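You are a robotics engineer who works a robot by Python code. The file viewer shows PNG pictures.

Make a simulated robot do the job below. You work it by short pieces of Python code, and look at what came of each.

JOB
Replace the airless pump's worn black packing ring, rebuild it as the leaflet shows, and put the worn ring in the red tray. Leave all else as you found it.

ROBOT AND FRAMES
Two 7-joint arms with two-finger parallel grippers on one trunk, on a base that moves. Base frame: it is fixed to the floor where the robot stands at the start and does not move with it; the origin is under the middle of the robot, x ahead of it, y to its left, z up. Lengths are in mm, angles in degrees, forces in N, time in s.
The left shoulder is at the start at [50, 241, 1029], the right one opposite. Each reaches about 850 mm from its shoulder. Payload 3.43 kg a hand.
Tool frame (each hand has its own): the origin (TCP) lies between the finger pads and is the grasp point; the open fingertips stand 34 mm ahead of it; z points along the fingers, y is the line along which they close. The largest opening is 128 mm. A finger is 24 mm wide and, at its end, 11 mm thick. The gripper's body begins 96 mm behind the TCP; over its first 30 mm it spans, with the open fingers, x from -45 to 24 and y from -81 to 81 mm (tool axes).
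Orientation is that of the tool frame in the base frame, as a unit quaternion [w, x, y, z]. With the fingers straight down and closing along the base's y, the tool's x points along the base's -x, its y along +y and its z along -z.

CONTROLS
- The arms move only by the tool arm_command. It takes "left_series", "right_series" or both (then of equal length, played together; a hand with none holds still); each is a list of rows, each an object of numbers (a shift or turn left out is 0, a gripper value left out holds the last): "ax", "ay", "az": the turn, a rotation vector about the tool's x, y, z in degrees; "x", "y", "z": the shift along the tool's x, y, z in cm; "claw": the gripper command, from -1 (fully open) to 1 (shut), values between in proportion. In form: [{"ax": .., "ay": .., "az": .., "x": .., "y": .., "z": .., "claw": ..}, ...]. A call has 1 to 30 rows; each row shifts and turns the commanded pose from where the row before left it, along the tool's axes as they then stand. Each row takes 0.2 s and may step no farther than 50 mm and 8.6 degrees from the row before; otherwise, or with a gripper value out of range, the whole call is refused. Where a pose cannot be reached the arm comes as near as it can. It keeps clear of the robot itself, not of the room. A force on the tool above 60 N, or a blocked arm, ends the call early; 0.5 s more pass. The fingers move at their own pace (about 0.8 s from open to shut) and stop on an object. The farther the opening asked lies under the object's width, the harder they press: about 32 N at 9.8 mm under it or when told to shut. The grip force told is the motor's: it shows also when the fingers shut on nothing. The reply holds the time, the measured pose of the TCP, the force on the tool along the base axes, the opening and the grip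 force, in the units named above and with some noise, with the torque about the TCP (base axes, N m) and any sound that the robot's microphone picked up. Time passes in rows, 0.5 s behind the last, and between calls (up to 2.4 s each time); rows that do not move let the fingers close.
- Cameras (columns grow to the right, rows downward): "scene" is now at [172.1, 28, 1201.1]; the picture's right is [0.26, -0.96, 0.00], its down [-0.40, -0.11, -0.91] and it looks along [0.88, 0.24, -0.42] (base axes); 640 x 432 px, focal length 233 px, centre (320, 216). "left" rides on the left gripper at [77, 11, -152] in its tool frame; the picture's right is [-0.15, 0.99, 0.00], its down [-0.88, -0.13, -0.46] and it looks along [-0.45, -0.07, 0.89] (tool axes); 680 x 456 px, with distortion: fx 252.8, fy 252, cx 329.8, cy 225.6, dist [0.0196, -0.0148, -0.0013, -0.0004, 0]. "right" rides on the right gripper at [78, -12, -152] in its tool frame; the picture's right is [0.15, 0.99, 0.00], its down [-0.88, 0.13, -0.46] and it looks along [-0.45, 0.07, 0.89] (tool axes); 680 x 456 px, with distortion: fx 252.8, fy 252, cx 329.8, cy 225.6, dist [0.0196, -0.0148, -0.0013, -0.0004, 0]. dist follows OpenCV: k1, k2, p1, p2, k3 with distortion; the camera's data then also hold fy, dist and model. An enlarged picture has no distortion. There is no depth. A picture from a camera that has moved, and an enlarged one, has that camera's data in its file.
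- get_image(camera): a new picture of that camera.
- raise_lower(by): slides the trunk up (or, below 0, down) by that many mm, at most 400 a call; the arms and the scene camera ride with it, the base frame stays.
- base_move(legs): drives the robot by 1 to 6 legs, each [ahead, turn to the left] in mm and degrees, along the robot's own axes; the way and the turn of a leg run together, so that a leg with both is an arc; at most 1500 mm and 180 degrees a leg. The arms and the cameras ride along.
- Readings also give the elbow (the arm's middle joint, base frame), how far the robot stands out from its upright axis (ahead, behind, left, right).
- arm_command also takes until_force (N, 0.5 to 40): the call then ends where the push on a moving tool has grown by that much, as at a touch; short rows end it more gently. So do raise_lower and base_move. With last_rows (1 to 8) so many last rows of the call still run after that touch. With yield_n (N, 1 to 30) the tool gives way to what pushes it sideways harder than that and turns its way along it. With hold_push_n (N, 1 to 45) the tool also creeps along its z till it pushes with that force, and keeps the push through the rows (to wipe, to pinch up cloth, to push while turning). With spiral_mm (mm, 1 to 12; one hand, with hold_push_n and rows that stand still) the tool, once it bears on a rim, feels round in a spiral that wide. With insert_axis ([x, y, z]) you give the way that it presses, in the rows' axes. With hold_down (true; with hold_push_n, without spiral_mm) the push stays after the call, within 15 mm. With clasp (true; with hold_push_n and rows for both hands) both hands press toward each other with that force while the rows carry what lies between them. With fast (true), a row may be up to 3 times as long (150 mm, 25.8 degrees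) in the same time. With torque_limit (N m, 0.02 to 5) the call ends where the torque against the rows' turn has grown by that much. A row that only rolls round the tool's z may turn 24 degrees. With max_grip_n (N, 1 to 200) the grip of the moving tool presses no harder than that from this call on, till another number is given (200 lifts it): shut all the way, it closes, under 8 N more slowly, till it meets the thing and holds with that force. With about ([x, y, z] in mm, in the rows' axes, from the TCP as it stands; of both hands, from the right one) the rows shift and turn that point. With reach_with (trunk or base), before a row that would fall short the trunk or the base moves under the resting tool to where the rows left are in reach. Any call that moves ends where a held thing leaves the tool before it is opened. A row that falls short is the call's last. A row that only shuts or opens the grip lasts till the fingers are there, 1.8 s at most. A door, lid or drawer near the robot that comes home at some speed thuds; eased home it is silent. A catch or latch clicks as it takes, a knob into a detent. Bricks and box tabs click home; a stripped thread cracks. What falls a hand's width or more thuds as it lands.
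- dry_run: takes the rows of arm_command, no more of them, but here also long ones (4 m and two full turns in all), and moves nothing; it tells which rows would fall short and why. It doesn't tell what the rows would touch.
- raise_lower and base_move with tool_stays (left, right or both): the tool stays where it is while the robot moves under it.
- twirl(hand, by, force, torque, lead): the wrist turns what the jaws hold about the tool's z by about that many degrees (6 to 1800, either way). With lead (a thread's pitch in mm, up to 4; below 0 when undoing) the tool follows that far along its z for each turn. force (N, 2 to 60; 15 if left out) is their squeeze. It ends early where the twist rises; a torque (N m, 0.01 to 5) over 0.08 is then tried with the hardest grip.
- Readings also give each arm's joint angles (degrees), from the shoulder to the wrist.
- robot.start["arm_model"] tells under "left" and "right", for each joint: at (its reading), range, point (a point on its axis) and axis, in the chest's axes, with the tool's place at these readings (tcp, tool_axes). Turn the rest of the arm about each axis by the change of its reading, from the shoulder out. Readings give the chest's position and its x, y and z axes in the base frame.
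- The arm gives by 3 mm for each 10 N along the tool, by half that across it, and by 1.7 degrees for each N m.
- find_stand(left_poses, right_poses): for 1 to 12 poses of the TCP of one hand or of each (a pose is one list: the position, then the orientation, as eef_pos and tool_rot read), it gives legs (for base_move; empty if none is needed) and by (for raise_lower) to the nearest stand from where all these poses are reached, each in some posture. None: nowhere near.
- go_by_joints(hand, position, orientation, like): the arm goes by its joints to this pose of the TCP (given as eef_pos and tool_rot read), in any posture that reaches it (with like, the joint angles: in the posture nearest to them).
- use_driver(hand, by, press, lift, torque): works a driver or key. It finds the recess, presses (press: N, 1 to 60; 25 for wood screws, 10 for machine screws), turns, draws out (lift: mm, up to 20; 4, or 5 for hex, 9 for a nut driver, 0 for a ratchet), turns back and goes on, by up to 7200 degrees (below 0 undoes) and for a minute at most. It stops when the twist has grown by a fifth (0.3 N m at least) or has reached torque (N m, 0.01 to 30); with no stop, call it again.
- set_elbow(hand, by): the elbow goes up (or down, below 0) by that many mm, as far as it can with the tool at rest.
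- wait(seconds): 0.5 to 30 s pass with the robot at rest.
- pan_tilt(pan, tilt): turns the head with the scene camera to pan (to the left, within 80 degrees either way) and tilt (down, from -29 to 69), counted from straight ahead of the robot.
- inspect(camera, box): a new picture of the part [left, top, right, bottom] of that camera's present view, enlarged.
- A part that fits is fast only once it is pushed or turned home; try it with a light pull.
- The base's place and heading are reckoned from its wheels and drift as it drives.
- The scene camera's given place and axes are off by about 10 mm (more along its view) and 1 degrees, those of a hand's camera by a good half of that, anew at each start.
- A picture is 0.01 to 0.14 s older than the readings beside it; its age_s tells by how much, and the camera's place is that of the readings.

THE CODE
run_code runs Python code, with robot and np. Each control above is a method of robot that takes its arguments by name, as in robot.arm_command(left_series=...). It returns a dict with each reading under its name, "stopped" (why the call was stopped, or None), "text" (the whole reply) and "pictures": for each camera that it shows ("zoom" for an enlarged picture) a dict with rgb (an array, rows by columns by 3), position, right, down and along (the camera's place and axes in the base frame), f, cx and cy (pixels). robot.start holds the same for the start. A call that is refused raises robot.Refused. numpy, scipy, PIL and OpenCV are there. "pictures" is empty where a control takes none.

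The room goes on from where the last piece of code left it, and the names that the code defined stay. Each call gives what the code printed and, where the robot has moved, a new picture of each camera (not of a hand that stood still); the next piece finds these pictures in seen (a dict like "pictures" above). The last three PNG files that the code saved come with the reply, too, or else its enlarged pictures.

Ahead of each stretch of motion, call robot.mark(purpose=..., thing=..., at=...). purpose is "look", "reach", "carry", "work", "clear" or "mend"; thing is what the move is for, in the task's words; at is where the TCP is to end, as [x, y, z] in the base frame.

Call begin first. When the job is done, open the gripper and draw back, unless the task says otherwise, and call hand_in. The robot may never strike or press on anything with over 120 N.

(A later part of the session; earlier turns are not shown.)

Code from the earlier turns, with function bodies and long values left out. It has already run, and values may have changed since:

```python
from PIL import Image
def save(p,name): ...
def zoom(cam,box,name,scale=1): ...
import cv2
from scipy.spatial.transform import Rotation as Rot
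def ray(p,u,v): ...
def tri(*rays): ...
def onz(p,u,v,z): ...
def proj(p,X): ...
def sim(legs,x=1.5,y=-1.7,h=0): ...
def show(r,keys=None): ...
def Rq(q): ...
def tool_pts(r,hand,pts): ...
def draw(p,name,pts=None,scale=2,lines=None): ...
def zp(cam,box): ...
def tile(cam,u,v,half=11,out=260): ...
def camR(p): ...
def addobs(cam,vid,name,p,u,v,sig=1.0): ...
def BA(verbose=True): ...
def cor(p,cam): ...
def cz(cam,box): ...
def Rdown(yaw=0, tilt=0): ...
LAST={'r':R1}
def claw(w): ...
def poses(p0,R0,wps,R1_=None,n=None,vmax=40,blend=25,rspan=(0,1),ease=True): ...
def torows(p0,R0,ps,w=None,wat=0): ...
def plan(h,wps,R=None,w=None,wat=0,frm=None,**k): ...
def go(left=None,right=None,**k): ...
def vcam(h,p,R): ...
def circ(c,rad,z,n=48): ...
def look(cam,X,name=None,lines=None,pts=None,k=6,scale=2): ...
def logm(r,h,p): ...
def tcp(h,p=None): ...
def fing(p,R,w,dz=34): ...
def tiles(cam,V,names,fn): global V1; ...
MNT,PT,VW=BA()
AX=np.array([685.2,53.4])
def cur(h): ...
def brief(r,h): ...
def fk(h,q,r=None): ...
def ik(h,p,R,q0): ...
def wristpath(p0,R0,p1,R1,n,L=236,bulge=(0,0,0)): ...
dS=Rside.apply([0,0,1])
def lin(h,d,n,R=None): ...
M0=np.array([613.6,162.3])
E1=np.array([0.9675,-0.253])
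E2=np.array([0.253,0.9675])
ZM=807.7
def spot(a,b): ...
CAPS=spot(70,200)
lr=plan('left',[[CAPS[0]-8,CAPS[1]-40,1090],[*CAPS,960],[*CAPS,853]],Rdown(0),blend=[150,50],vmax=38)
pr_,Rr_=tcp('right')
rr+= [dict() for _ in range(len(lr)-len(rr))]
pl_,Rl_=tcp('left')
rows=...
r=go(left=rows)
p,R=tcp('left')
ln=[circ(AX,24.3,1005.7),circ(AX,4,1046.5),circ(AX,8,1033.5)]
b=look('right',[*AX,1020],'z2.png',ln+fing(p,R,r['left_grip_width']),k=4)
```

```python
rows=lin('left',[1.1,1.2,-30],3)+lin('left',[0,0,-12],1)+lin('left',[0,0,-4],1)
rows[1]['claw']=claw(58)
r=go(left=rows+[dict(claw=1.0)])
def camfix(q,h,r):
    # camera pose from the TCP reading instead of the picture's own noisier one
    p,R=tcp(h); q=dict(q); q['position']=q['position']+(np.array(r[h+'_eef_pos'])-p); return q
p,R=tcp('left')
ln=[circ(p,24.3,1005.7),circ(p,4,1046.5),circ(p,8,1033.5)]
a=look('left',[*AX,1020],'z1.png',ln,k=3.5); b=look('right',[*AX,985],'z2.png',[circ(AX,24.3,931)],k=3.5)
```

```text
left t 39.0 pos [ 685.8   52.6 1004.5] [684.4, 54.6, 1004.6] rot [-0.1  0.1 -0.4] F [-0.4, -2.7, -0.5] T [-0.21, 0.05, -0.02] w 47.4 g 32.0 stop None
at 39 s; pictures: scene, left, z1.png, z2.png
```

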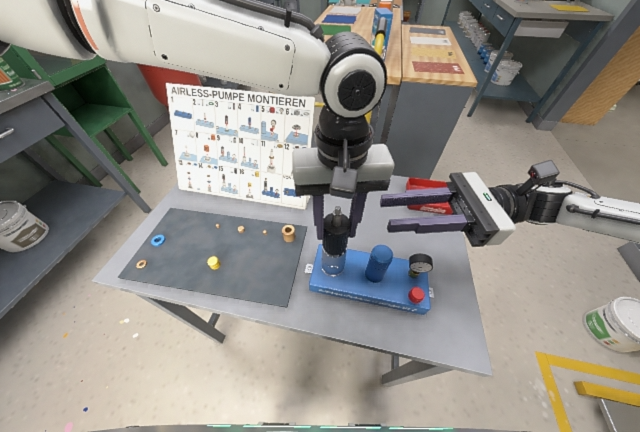

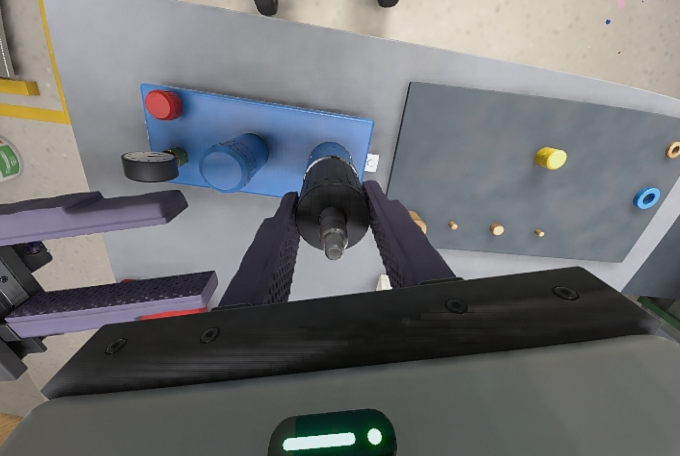

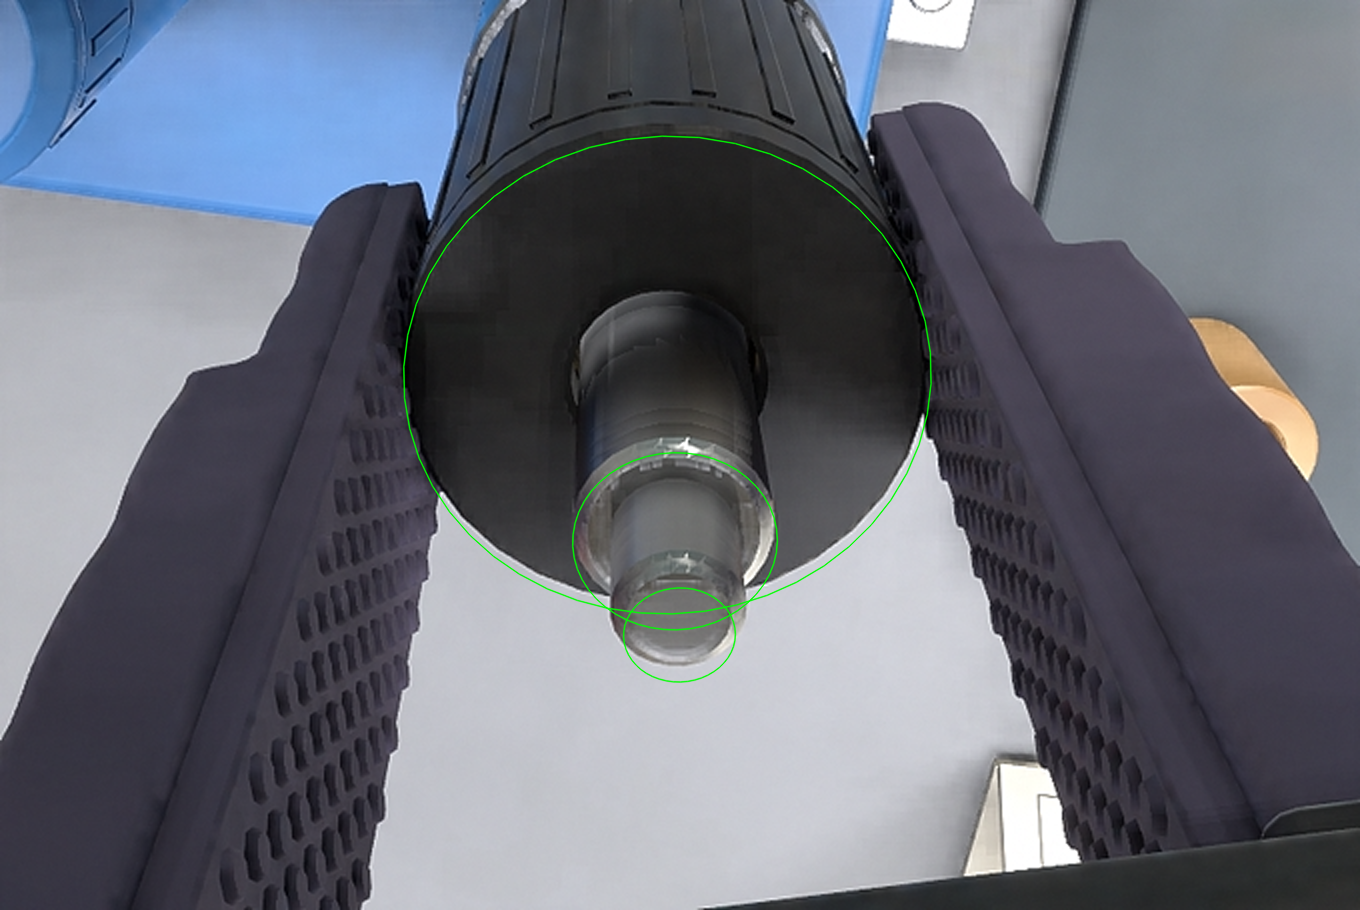

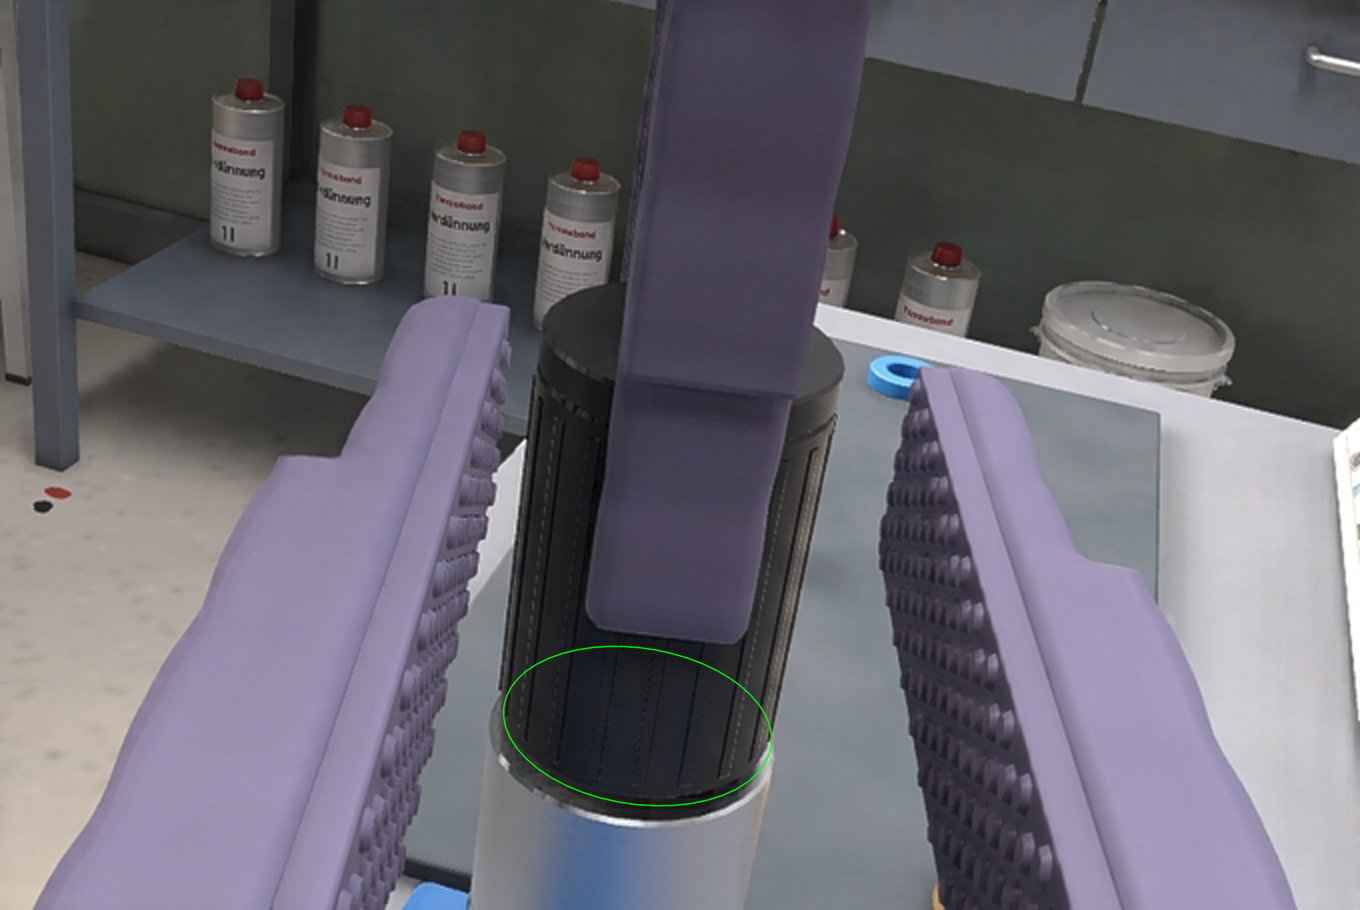

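```python
k0=look('scene',[*AX,900],None,k=6); kb0=look('right',[*AX,905],None,k=5)
robot.mark(purpose='work',thing='black packing nut',at=[685,53,1005])
r=go(left=[dict(az=-4)]*2+[dict(az=-7.5)]*6,torque_limit=1.6)
k1=look('scene',[*AX,900],None,k=6); kb1=look('right',[*AX,905],None,k=5)
def side(ims,name,scale=1.5,crop=None):
    ar=[np.asarray(i['rgb']).astype(np.uint8) for i in ims]
    if crop: ar=[x[:,crop[0]:crop[1]] for x in ar]
    Image.fromarray(cv2.resize(np.hstack(ar),None,fx=scale,fy=scale,interpolation=cv2.INTER_CUBIC)).save(name)
side([k0,k1],'z1.png',2,(150,490)); side([kb0,kb1],'z2.png',2,(170,510))
```

```text
left t 41.0 pos [ 687.1   54.1 1005.1] [684.3, 54.9, 1004.9] rot [-0.2 -0.1 52.7] F [0.4, -3.3, -0.1] T [-0.31, -0.06, -0.03] w 47.4 g 32.2 stop None
at 41 s; pictures: scene, left, z1.png, z2.png
```

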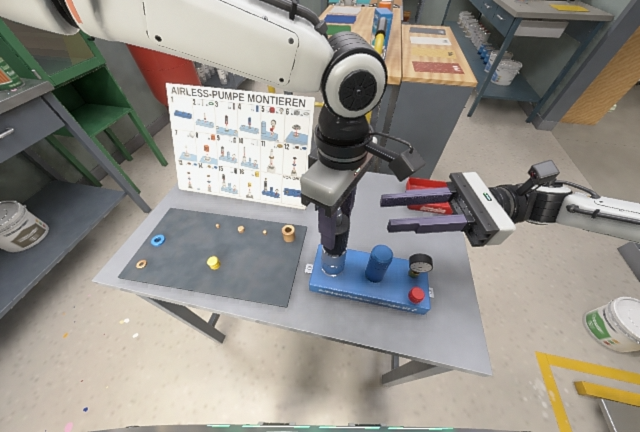

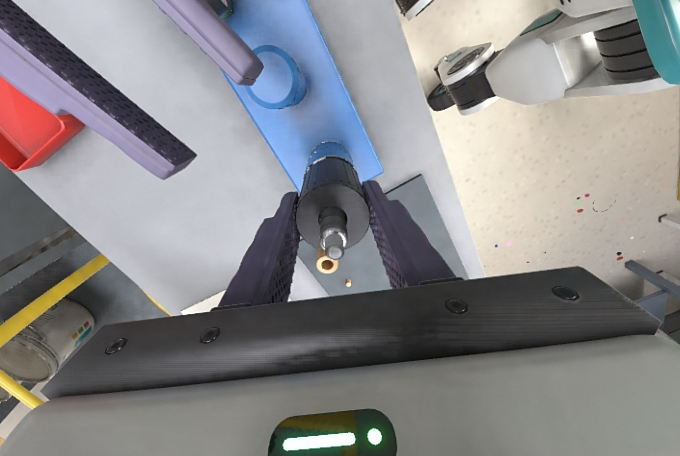

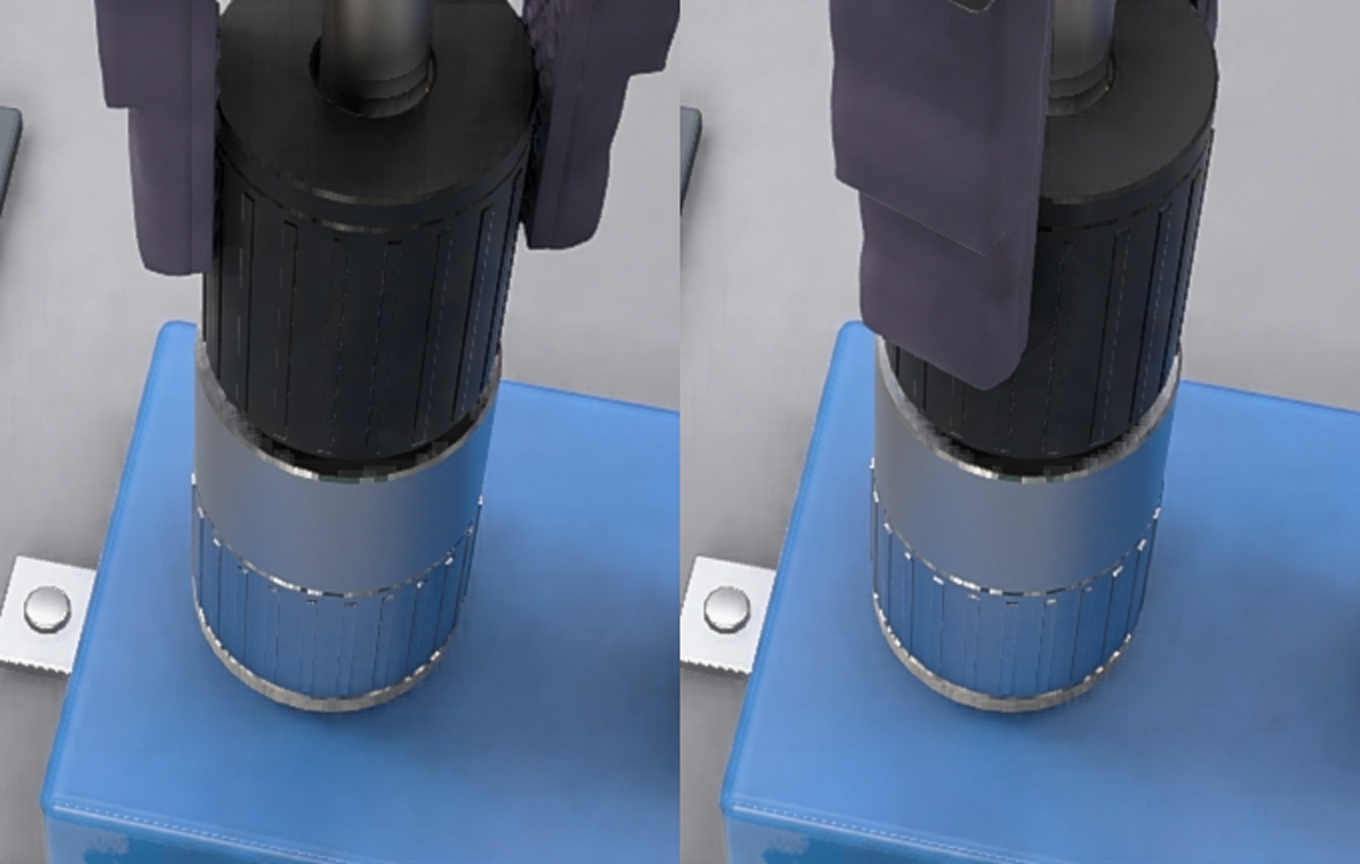

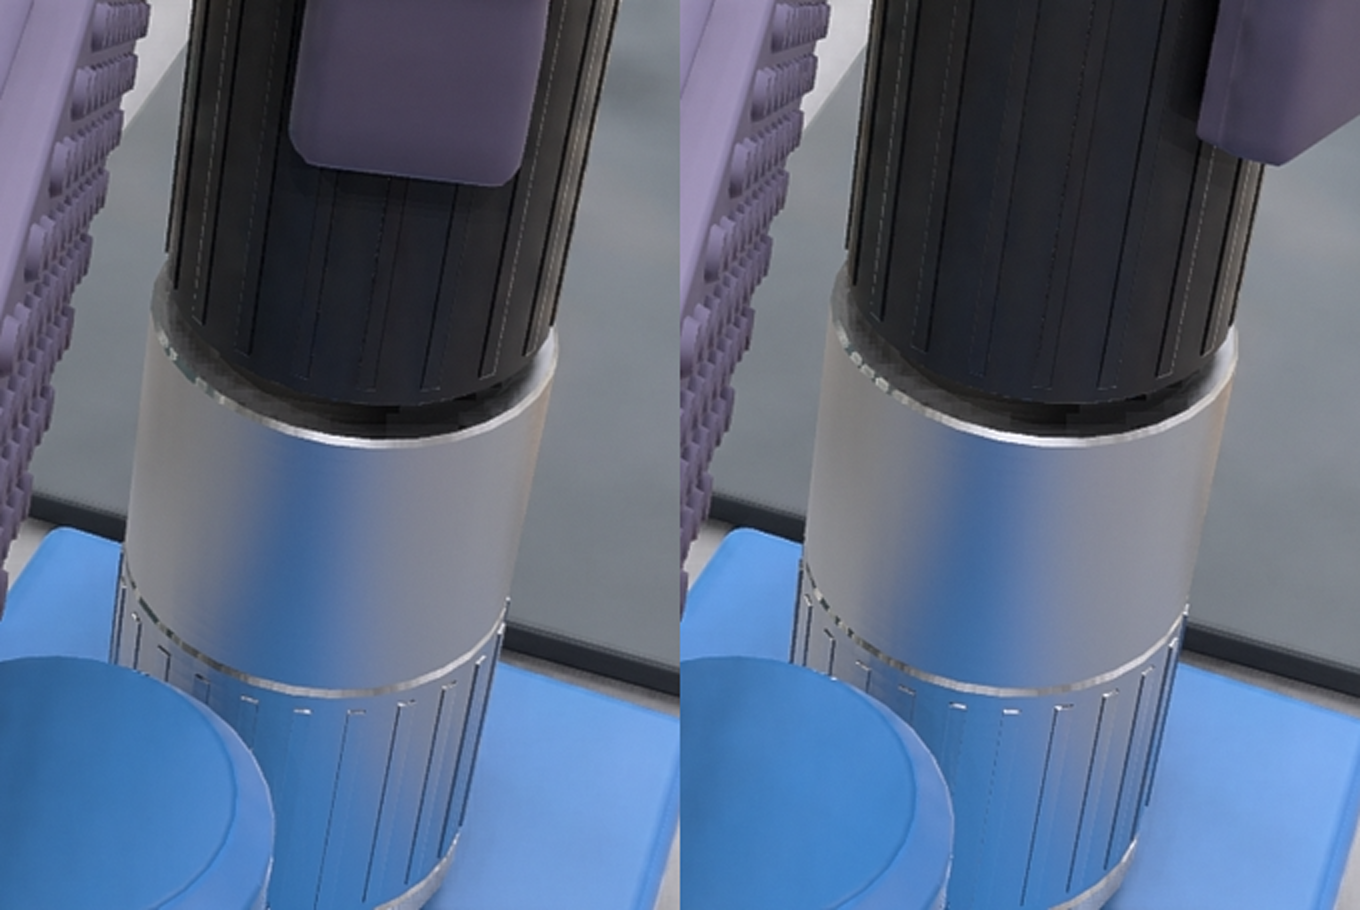

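```python
robot.mark(purpose='mend',thing='pump cylinder',at=[685,53,1005])
r=go(left=[dict(az=6)]+[dict(az=9)]*4+[dict(az=4)]+[dict(az=2)]*2+[dict(az=1.5)]*2,torque_limit=0.8)
print(r['left_tool_rot'])
kb2=look('right',[*AX,905],None,k=5)
side([kb0,kb2],'z2.png',2,(170,510))
```

```text
left t 43.3 pos [ 685.5   53.7 1004.8] [684.4, 54.7, 1004.6] rot [-0.  -0.1  0.5] F [-0.3, -4.5, -0.7] T [-0.04, -0.02, 0.23] w 47.4 g 31.5 stop None
[0.001, -0.004, 1.0, 0.0]
at 43 s; pictures: scene, left, z2.png
```

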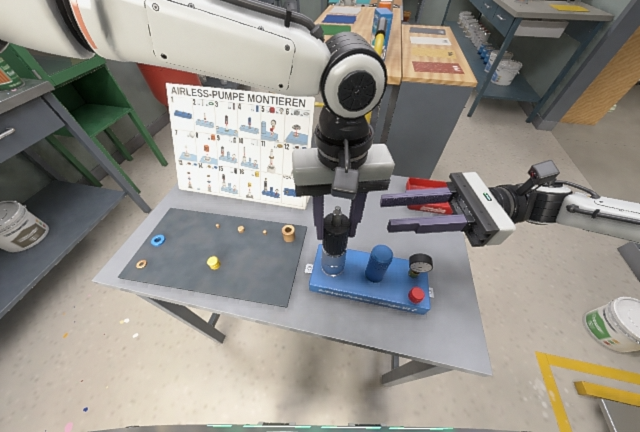

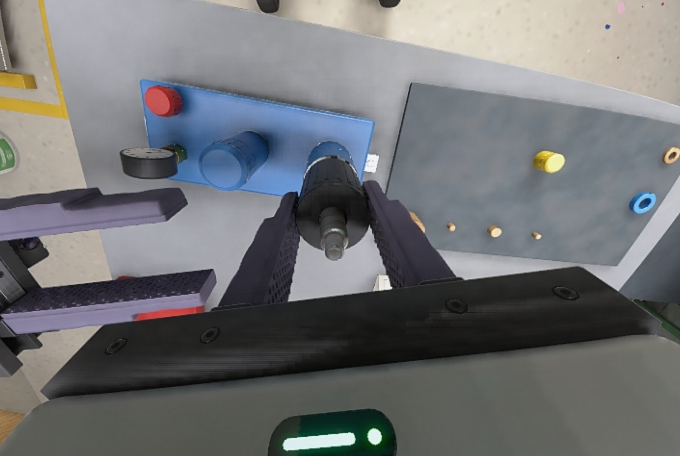

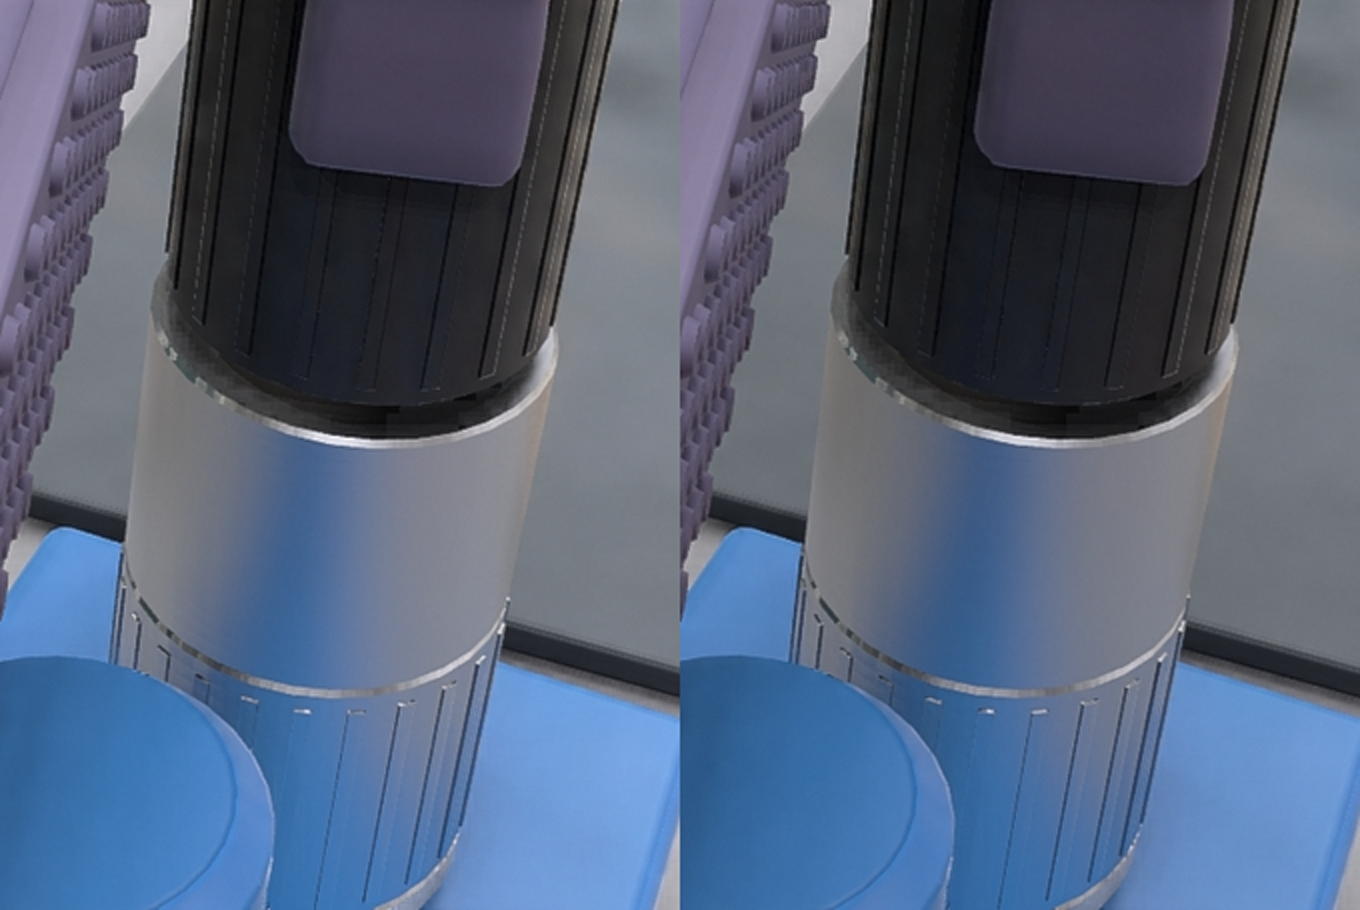

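```python
def box(x0,x1,y0,y1,z0,z1,s=6):
    g=[np.linspace(a,b,max(2,int(abs(b-a)/s)+1)) for a,b in((x0,x1),(y0,y1),(z0,z1))]
    return np.array(np.meshgrid(*g)).reshape(3,-1).T
def handpts(w,camy=-12):
    P=[]
    for s in(-1,1):
        P+= [box(-12.5,12.5,s*w/2,s*(w/2+13),0,34,4),box(-14,14,s*w/2,s*(w/2+19),-96,0,4)]
    P+=[box(-45,24,-83,83,-150,-96),box(-40,40,-40,40,-280,-150,10),box(54,112,camy-22,camy+22,-195,-140)]
    return np.vstack(P)
def dcyl(P,c,rad,z0,z1):
    dr=np.linalg.norm(P[:,:2]-c,axis=1)-rad; dz=np.maximum(P[:,2]-z1,z0-P[:,2])
    return np.where((dr>0)&(dz>0),np.hypot(dr,dz),np.maximum(dr,dz)).min()
def clear(p,R,w):
    P=p+R.apply(handpts(w))
    return dict(filt=dcyl(P,PT['filt'][:2],23,840,936),gauge=dcyl(P,np.array([650,-122]),30,840,918),Lfing=dcyl(P,AX,49,970,1100),Lbody=dcyl(P,AX,95,1100,1400),base=P[:,2].min()-845)
r=LAST['r']; q0=np.array(r['right_joint angles'],float); print(q0)
for al in (88,100,110,120,128):
    for inc in (10,20,28,35):
        Rt=Rdown(al,90-inc)*Rot.from_euler('z',180,degrees=True); d=Rt.apply([0,0,1]); G=np.r_[AX,913]-d*25
        c=clear(G,Rt,62); q,e=ik('right',G,Rt,q0)
        print(al,inc,{k:round(v) for k,v in c.items()},round(e,1),q.round())
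a=look('left',[655,-80,900],'z1.png',[circ(PT['filt'],23,932),circ([650,-122],30,890)],k=3)
c=look('scene',[660,-40,900],'z2.png',[circ(PT['filt'],23,932),circ([650,-122],30,890),circ(AX,25.5,928),circ(AX,25.5,885),circ(AX,25.5,843)],k=4)
```

```text
[  70.4   63.6  -98.4   95.3    0.3   61.2 -117.3]
88 10 {'filt': -17, 'gauge': -21, 'Lfing': 35, 'Lbody': 68, 'base': 45} 0.0 [  63.   49. -101.   90.   -4.   46. -123.]
88 20 {'filt': -8, 'gauge': 1, 'Lfing': 26, 'Lbody': 33, 'base': 53} 0.0 [  73.   50. -109.   97.  -12.   37. -112.]
88 28 {'filt': -1, 'gauge': 19, 'Lfing': 18, 'Lbody': 9, 'base': 53} 0.0 [  84.   48. -118.  102.  -17.   31. -103.]
88 35 {'filt': 7, 'gauge': 35, 'Lfing': 10, 'Lbody': -9, 'base': 53} 0.0 [  95.   44. -127.  105.  -18.   27.  -96.]
100 10 {'filt': -21, 'gauge': -22, 'Lfing': 35, 'Lbody': 68, 'base': 45} 0.0 [  66.   40. -103.   77.   -8.   62. -120.]
100 20 {'filt': -11, 'gauge': -2, 'Lfing': 26, 'Lbody': 33, 'base': 53} 0.0 [  75.   42. -108.   85.  -14.   54. -112.]
100 28 {'filt': -3, 'gauge': 15, 'Lfing': 18, 'Lbody': 9, 'base': 53} 0.0 [  82.   42. -113.   90.  -20.   48. -104.]
100 35 {'filt': 3, 'gauge': 30, 'Lfing': 10, 'Lbody': -9, 'base': 53} 0.0 [  89.   41. -119.   94.  -25.   43.  -97.]
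110 10 {'filt': -15, 'gauge': -20, 'Lfing': 35, 'Lbody': 68, 'base': 45} 0.0 [  68.   32. -104.   64.  -10.   76. -120.]
110 20 {'filt': -13, 'gauge': -4, 'Lfing': 26, 'Lbody': 33, 'base': 53} 0.0 [  75.   35. -108.   74.  -16.   67. -114.]
110 28 {'filt': -6, 'gauge': 12, 'Lfing': 18, 'Lbody': 9, 'base': 53} 0.0 [  81.   36. -112.   80.  -21.   61. -108.]
110 35 {'filt': -1, 'gauge': 28, 'Lfing': 10, 'Lbody': -9, 'base': 53} 0.0 [  87.   36. -115.   85.  -26.   56. -101.]
120 10 {'filt': -3, 'gauge': 5, 'Lfing': 35, 'Lbody': 68, 'base': 45} 0.0 [  69.   22. -106.   49.  -12.   90. -121.]
120 20 {'filt': -3, 'gauge': 5, 'Lfing': 26, 'Lbody': 33, 'base': 53} 0.0 [  75.   27. -109.   61.  -17.   80. -117.]
120 28 {'filt': -3, 'gauge': 13, 'Lfing': 18, 'Lbody': 9, 'base': 53} 0.0 [  81.   28. -111.   69.  -22.   73. -112.]
120 35 {'filt': -1, 'gauge': 28, 'Lfing': 10, 'Lbody': -9, 'base': 53} 0.0 [  86.   29. -114.   75.  -26.   68. -107.]
128 10 {'filt': 5, 'gauge': 23, 'Lfing': 35, 'Lbody': 68, 'base': 45} 0.1 [  68.   12. -107.   33.  -13.  103. -124.]
128 20 {'filt': 5, 'gauge': 24, 'Lfing': 26, 'Lbody': 33, 'base': 53} 0.0 [  75.   19. -109.   49.  -18.   91. -120.]
128 28 {'filt': 5, 'gauge': 27, 'Lfing': 18, 'Lbody': 9, 'base': 53} 0.0 [  80.   22. -111.   59.  -23.   83. -116.]
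128 35 {'filt': 5, 'gauge': 36, 'Lfing': 10, 'Lbody': -9, 'base': 53} 0.0 [  85.   23. -113.   66.  -27.   77. -112.]
at 43 s; pictures: z1.png, z2.png
```

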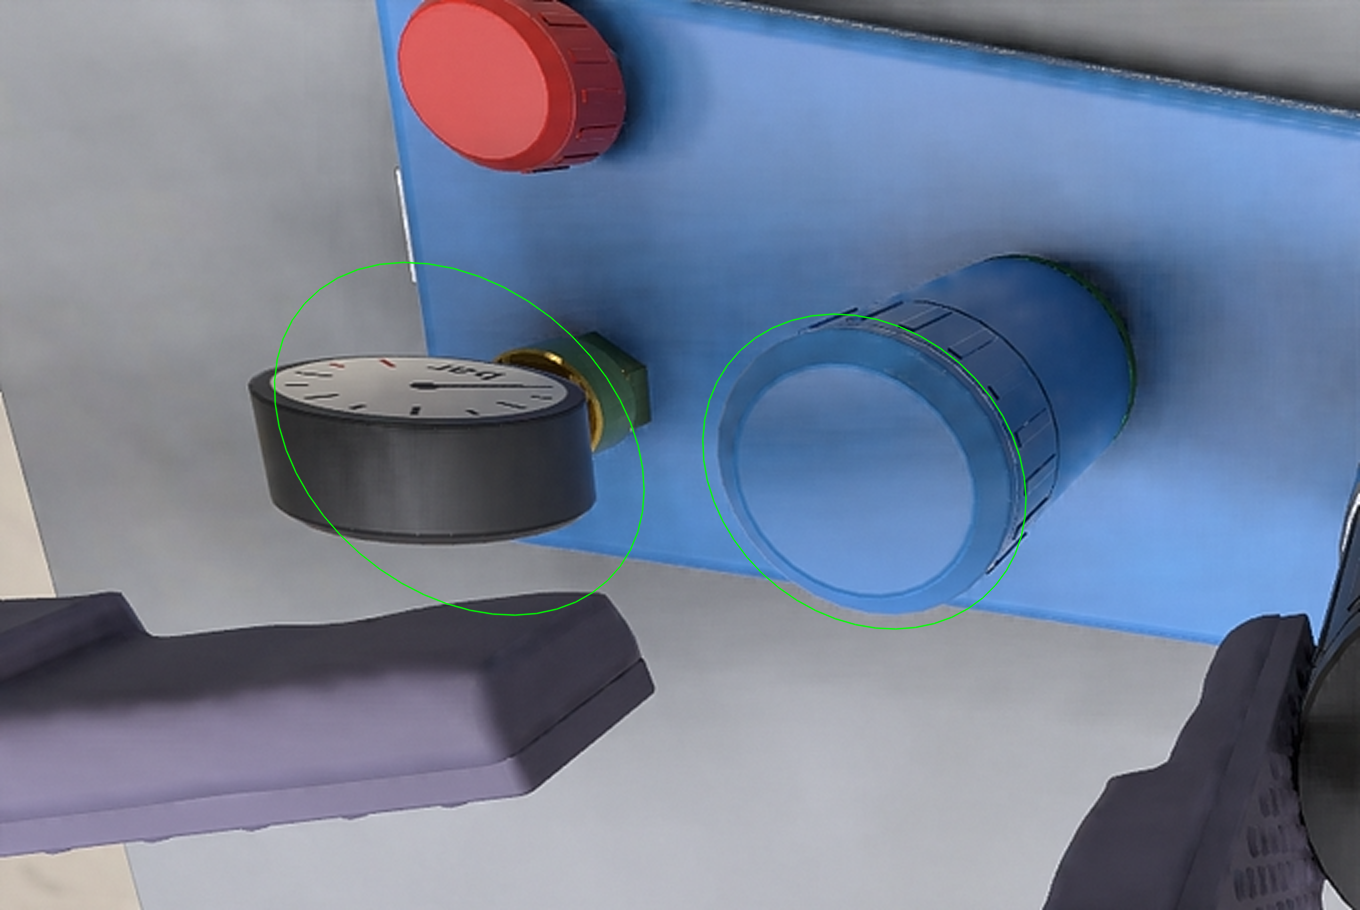

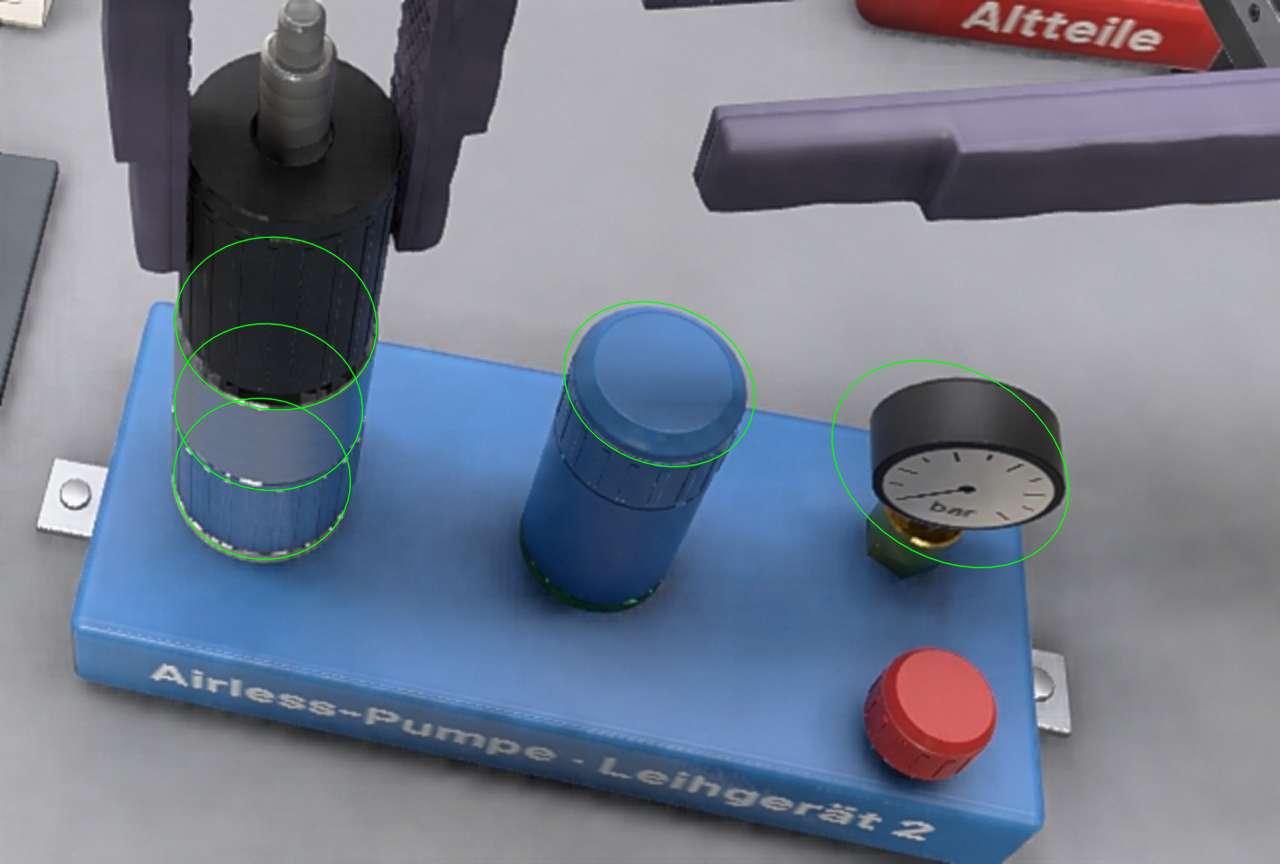

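```python
def cur(h):
    r=LAST['r']; p,R=tcp(h); return 0.8*np.array(r[h+'_eef_pos'])+0.2*p, R
Rhold=Rdown(130,68)*Rot.from_euler('z',180,degrees=True); dH=Rhold.apply([0,0,1]); GH=np.r_[AX,908]-dH*25; preH=GH-dH*40
p0,R0=cur('right')
ps=poses(p0,R0,[preH-dH*30+[0,0,35],preH],Rhold,n=10,blend=50,rspan=(0,0.8))
for p,R in ps+[(GH,Rhold)]:
    c=clear(p,R,64); c['pump']=dcyl(p+R.apply(handpts(64)),AX,25.5,840,1006); print(p.round(),{k:round(v) for k,v in c.items()})
rows=torows(p0,R0,ps,w=64)
print(max(np.linalg.norm([x['ax'],x['ay'],x['az']]) for x in rows)); print(robot.dry_run(right_series=torows(p0,R0,ps+[(GH,Rhold)]))['text'])
```

```text
[ 683.  -58. 1027.] {'filt': 76, 'gauge': 68, 'Lfing': 34, 'Lbody': 62, 'base': 141, 'pump': 59}
[ 691.  -52. 1020.] {'filt': 68, 'gauge': 65, 'Lfing': 28, 'Lbody': 67, 'base': 137, 'pump': 53}
[ 703.  -43. 1011.] {'filt': 56, 'gauge': 60, 'Lfing': 21, 'Lbody': 75, 'base': 132, 'pump': 46}
[ 714.  -35. 1001.] {'filt': 45, 'gauge': 56, 'Lfing': 16, 'Lbody': 83, 'base': 128, 'pump': 40}
[723. -26. 990.] {'filt': 32, 'gauge': 55, 'Lfing': 11, 'Lbody': 91, 'base': 123, 'pump': 34}
[729. -17. 977.] {'filt': 18, 'gauge': 57, 'Lfing': 6, 'Lbody': 87, 'base': 108, 'pump': 30}
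[731.  -8. 962.] {'filt': 9, 'gauge': 63, 'Lfing': 8, 'Lbody': 72, 'base': 93, 'pump': 25}
[729.   0. 947.] {'filt': 11, 'gauge': 59, 'Lfing': 20, 'Lbody': 62, 'base': 78, 'pump': 20}
[726.   5. 937.] {'filt': 8, 'gauge': 52, 'Lfing': 26, 'Lbody': 56, 'base': 67, 'pump': 16}
[724.   7. 932.] {'filt': 7, 'gauge': 49, 'Lfing': 29, 'Lbody': 54, 'base': 63, 'pump': 15}
[700.  36. 917.] {'filt': 6, 'gauge': 29, 'Lfing': 29, 'Lbody': 31, 'base': 48, 'pump': 7}
7.217624423538588
every row is in reach
at 43 s; pictures: scene
```

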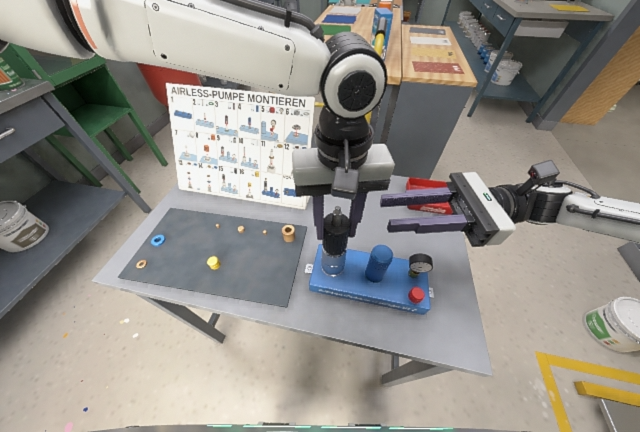

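```python
ps=poses(p0,R0,[preH-dH*38+[3,0,30],preH],Rhold,n=10,blend=50,rspan=(0,0.8))
robot.mark(purpose='reach',thing='pump cylinder',at=GH.round().tolist())
r=go(right=torows(p0,R0,ps,w=63,wat=7))
p,R=tcp('right'); print('axis in tool',R.inv().apply(np.r_[AX,908]-cur('right')[0]).round(1),np.degrees((R*Rhold.inv()).as_rotvec()).round(1))
ln=[circ(AX,25.5,928),circ(AX,25.5,885),circ(PT['filt'],21,932)]+fing(p,R,r['right_grip_width'])
b=look('right',[*AX,908],'z1.png',ln,k=2.5); c=look('scene',[690,10,920],'z2.png',ln,k=5)
```

```text
right t 45.8 pos [724.    8.1 933.2] [724.4, 7.6, 933.2] rot [ 29.5  63.5 -43.8] F [-0.3, -0.1, -0.5] T [0.0, 0.01, 0.01] w 63.2 g 0.0 stop None
axis in tool [-0.9 -0.5 65.2] [0.  0.1 0. ]
at 46 s; pictures: scene, right, z1.png, z2.png
```

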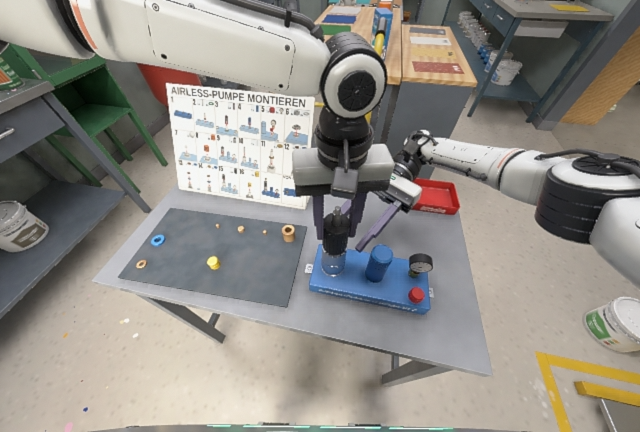

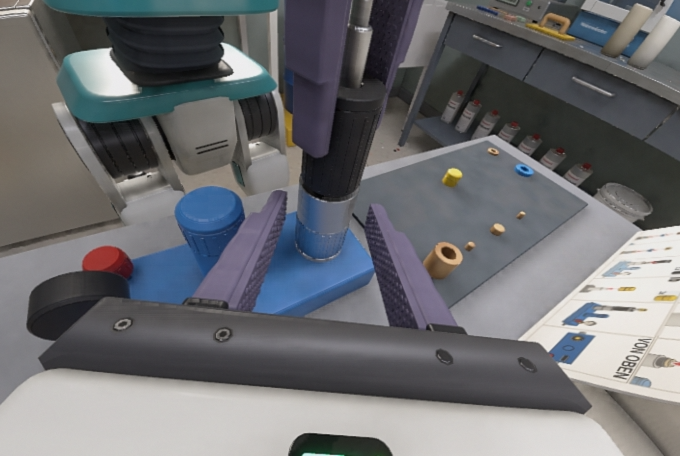

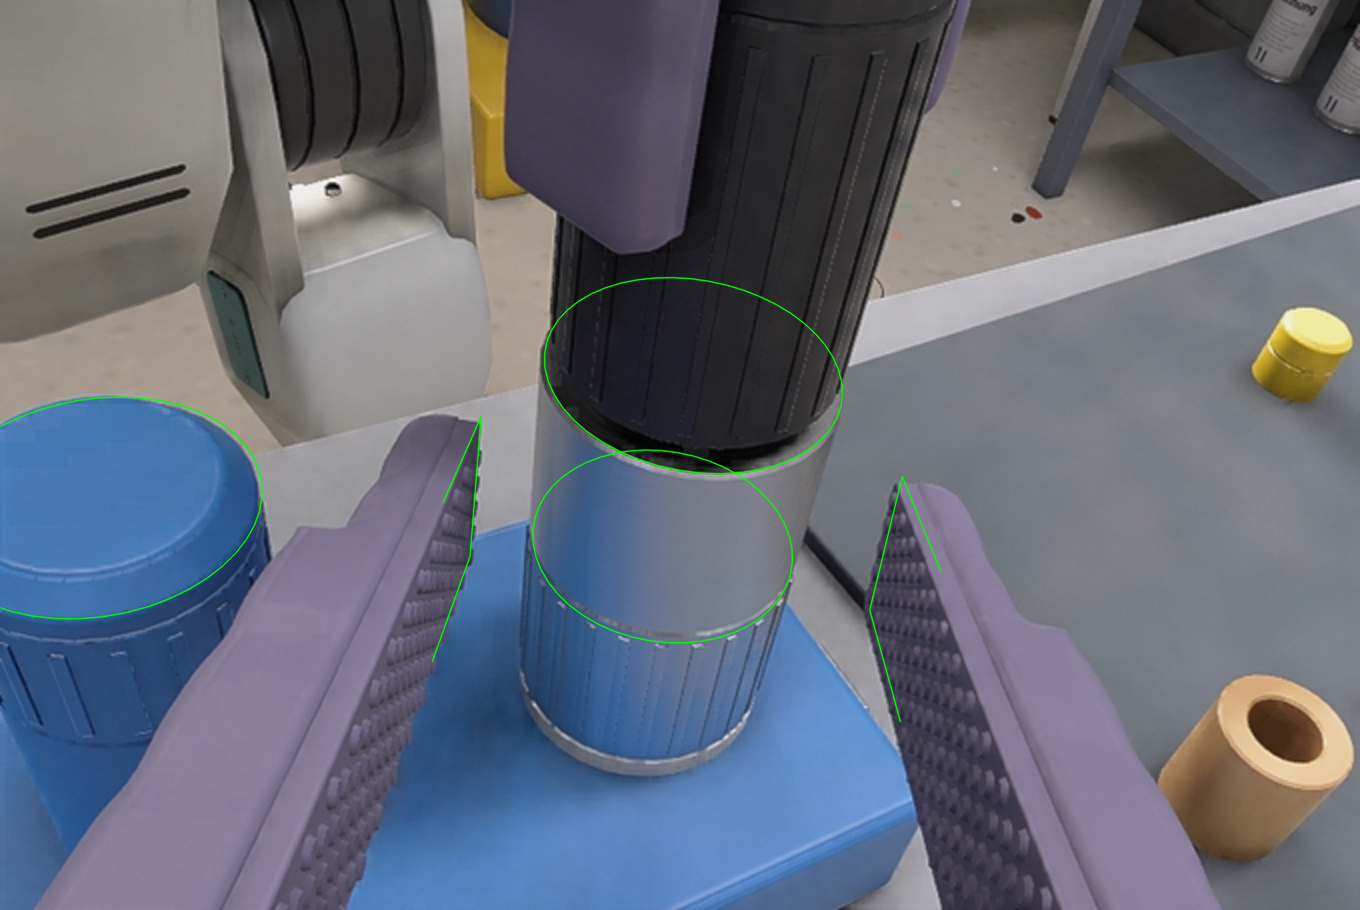

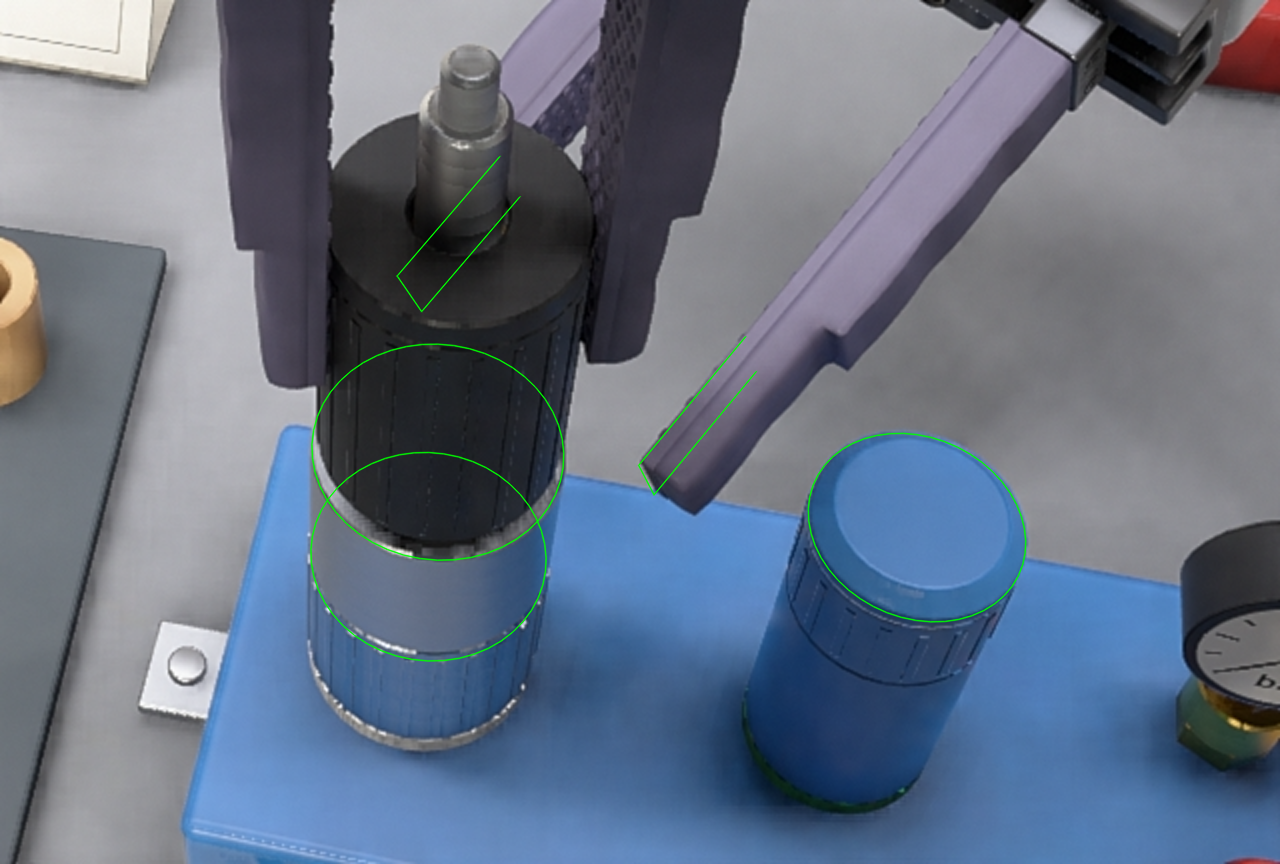

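```python
rows=[dict(z=0.8,y=-0.04,x=-0.05),dict(z=1.4,y=-0.04,x=-0.05),dict(z=1.3),dict(z=0.6),dict(claw=1.0)]
r=go(right=rows); print(r['left_wrist_force'],r['left_ft_torque'])
kb0=look('right',[*AX,905],None,k=4); k0=look('scene',[*AX,900],None,k=6)
robot.mark(purpose='work',thing='black packing nut',at=[685,53,1005])
r=go(left=[dict(az=-4,y=-0.04,x=0.04)]+[dict(az=-5)]+[dict(az=-9,z=-0.005)]*8,torque_limit=1.6); print(r['right_wrist_force'],r['right_ft_torque'])
kb1=look('right',[*AX,905],None,k=4); k1=look('scene',[*AX,900],None,k=6)
side([k0,k1],'z1.png',2,(150,490)); side([kb0,kb1],'z2.png',2,(170,510))
```

```text
right t 47.9 pos [698.7  36.4 914.4] [699.3, 37.5, 914.9] rot [ 29.7  63.3 -44. ] F [1.2, 2.3, -0.2] T [-0.04, 0.04, -0.2] w 51.7 g 32.0 stop None
[0.2, -5.5, 0.6] [0.03, -0.04, 0.11]
left t 50.3 pos [ 684.4   54.8 1003.7] [684.1, 54.9, 1005.0] rot [ 0.1 -0.  80.8] F [-0.3, -3.3, -0.1] T [-0.03, -0.02, -0.04] w 47.4 g 31.8 stop None
[4.2, 3.6, 0.7] [-0.07, -0.02, -0.02]
at 50 s; pictures: scene, right, left, z1.png, z2.png
```

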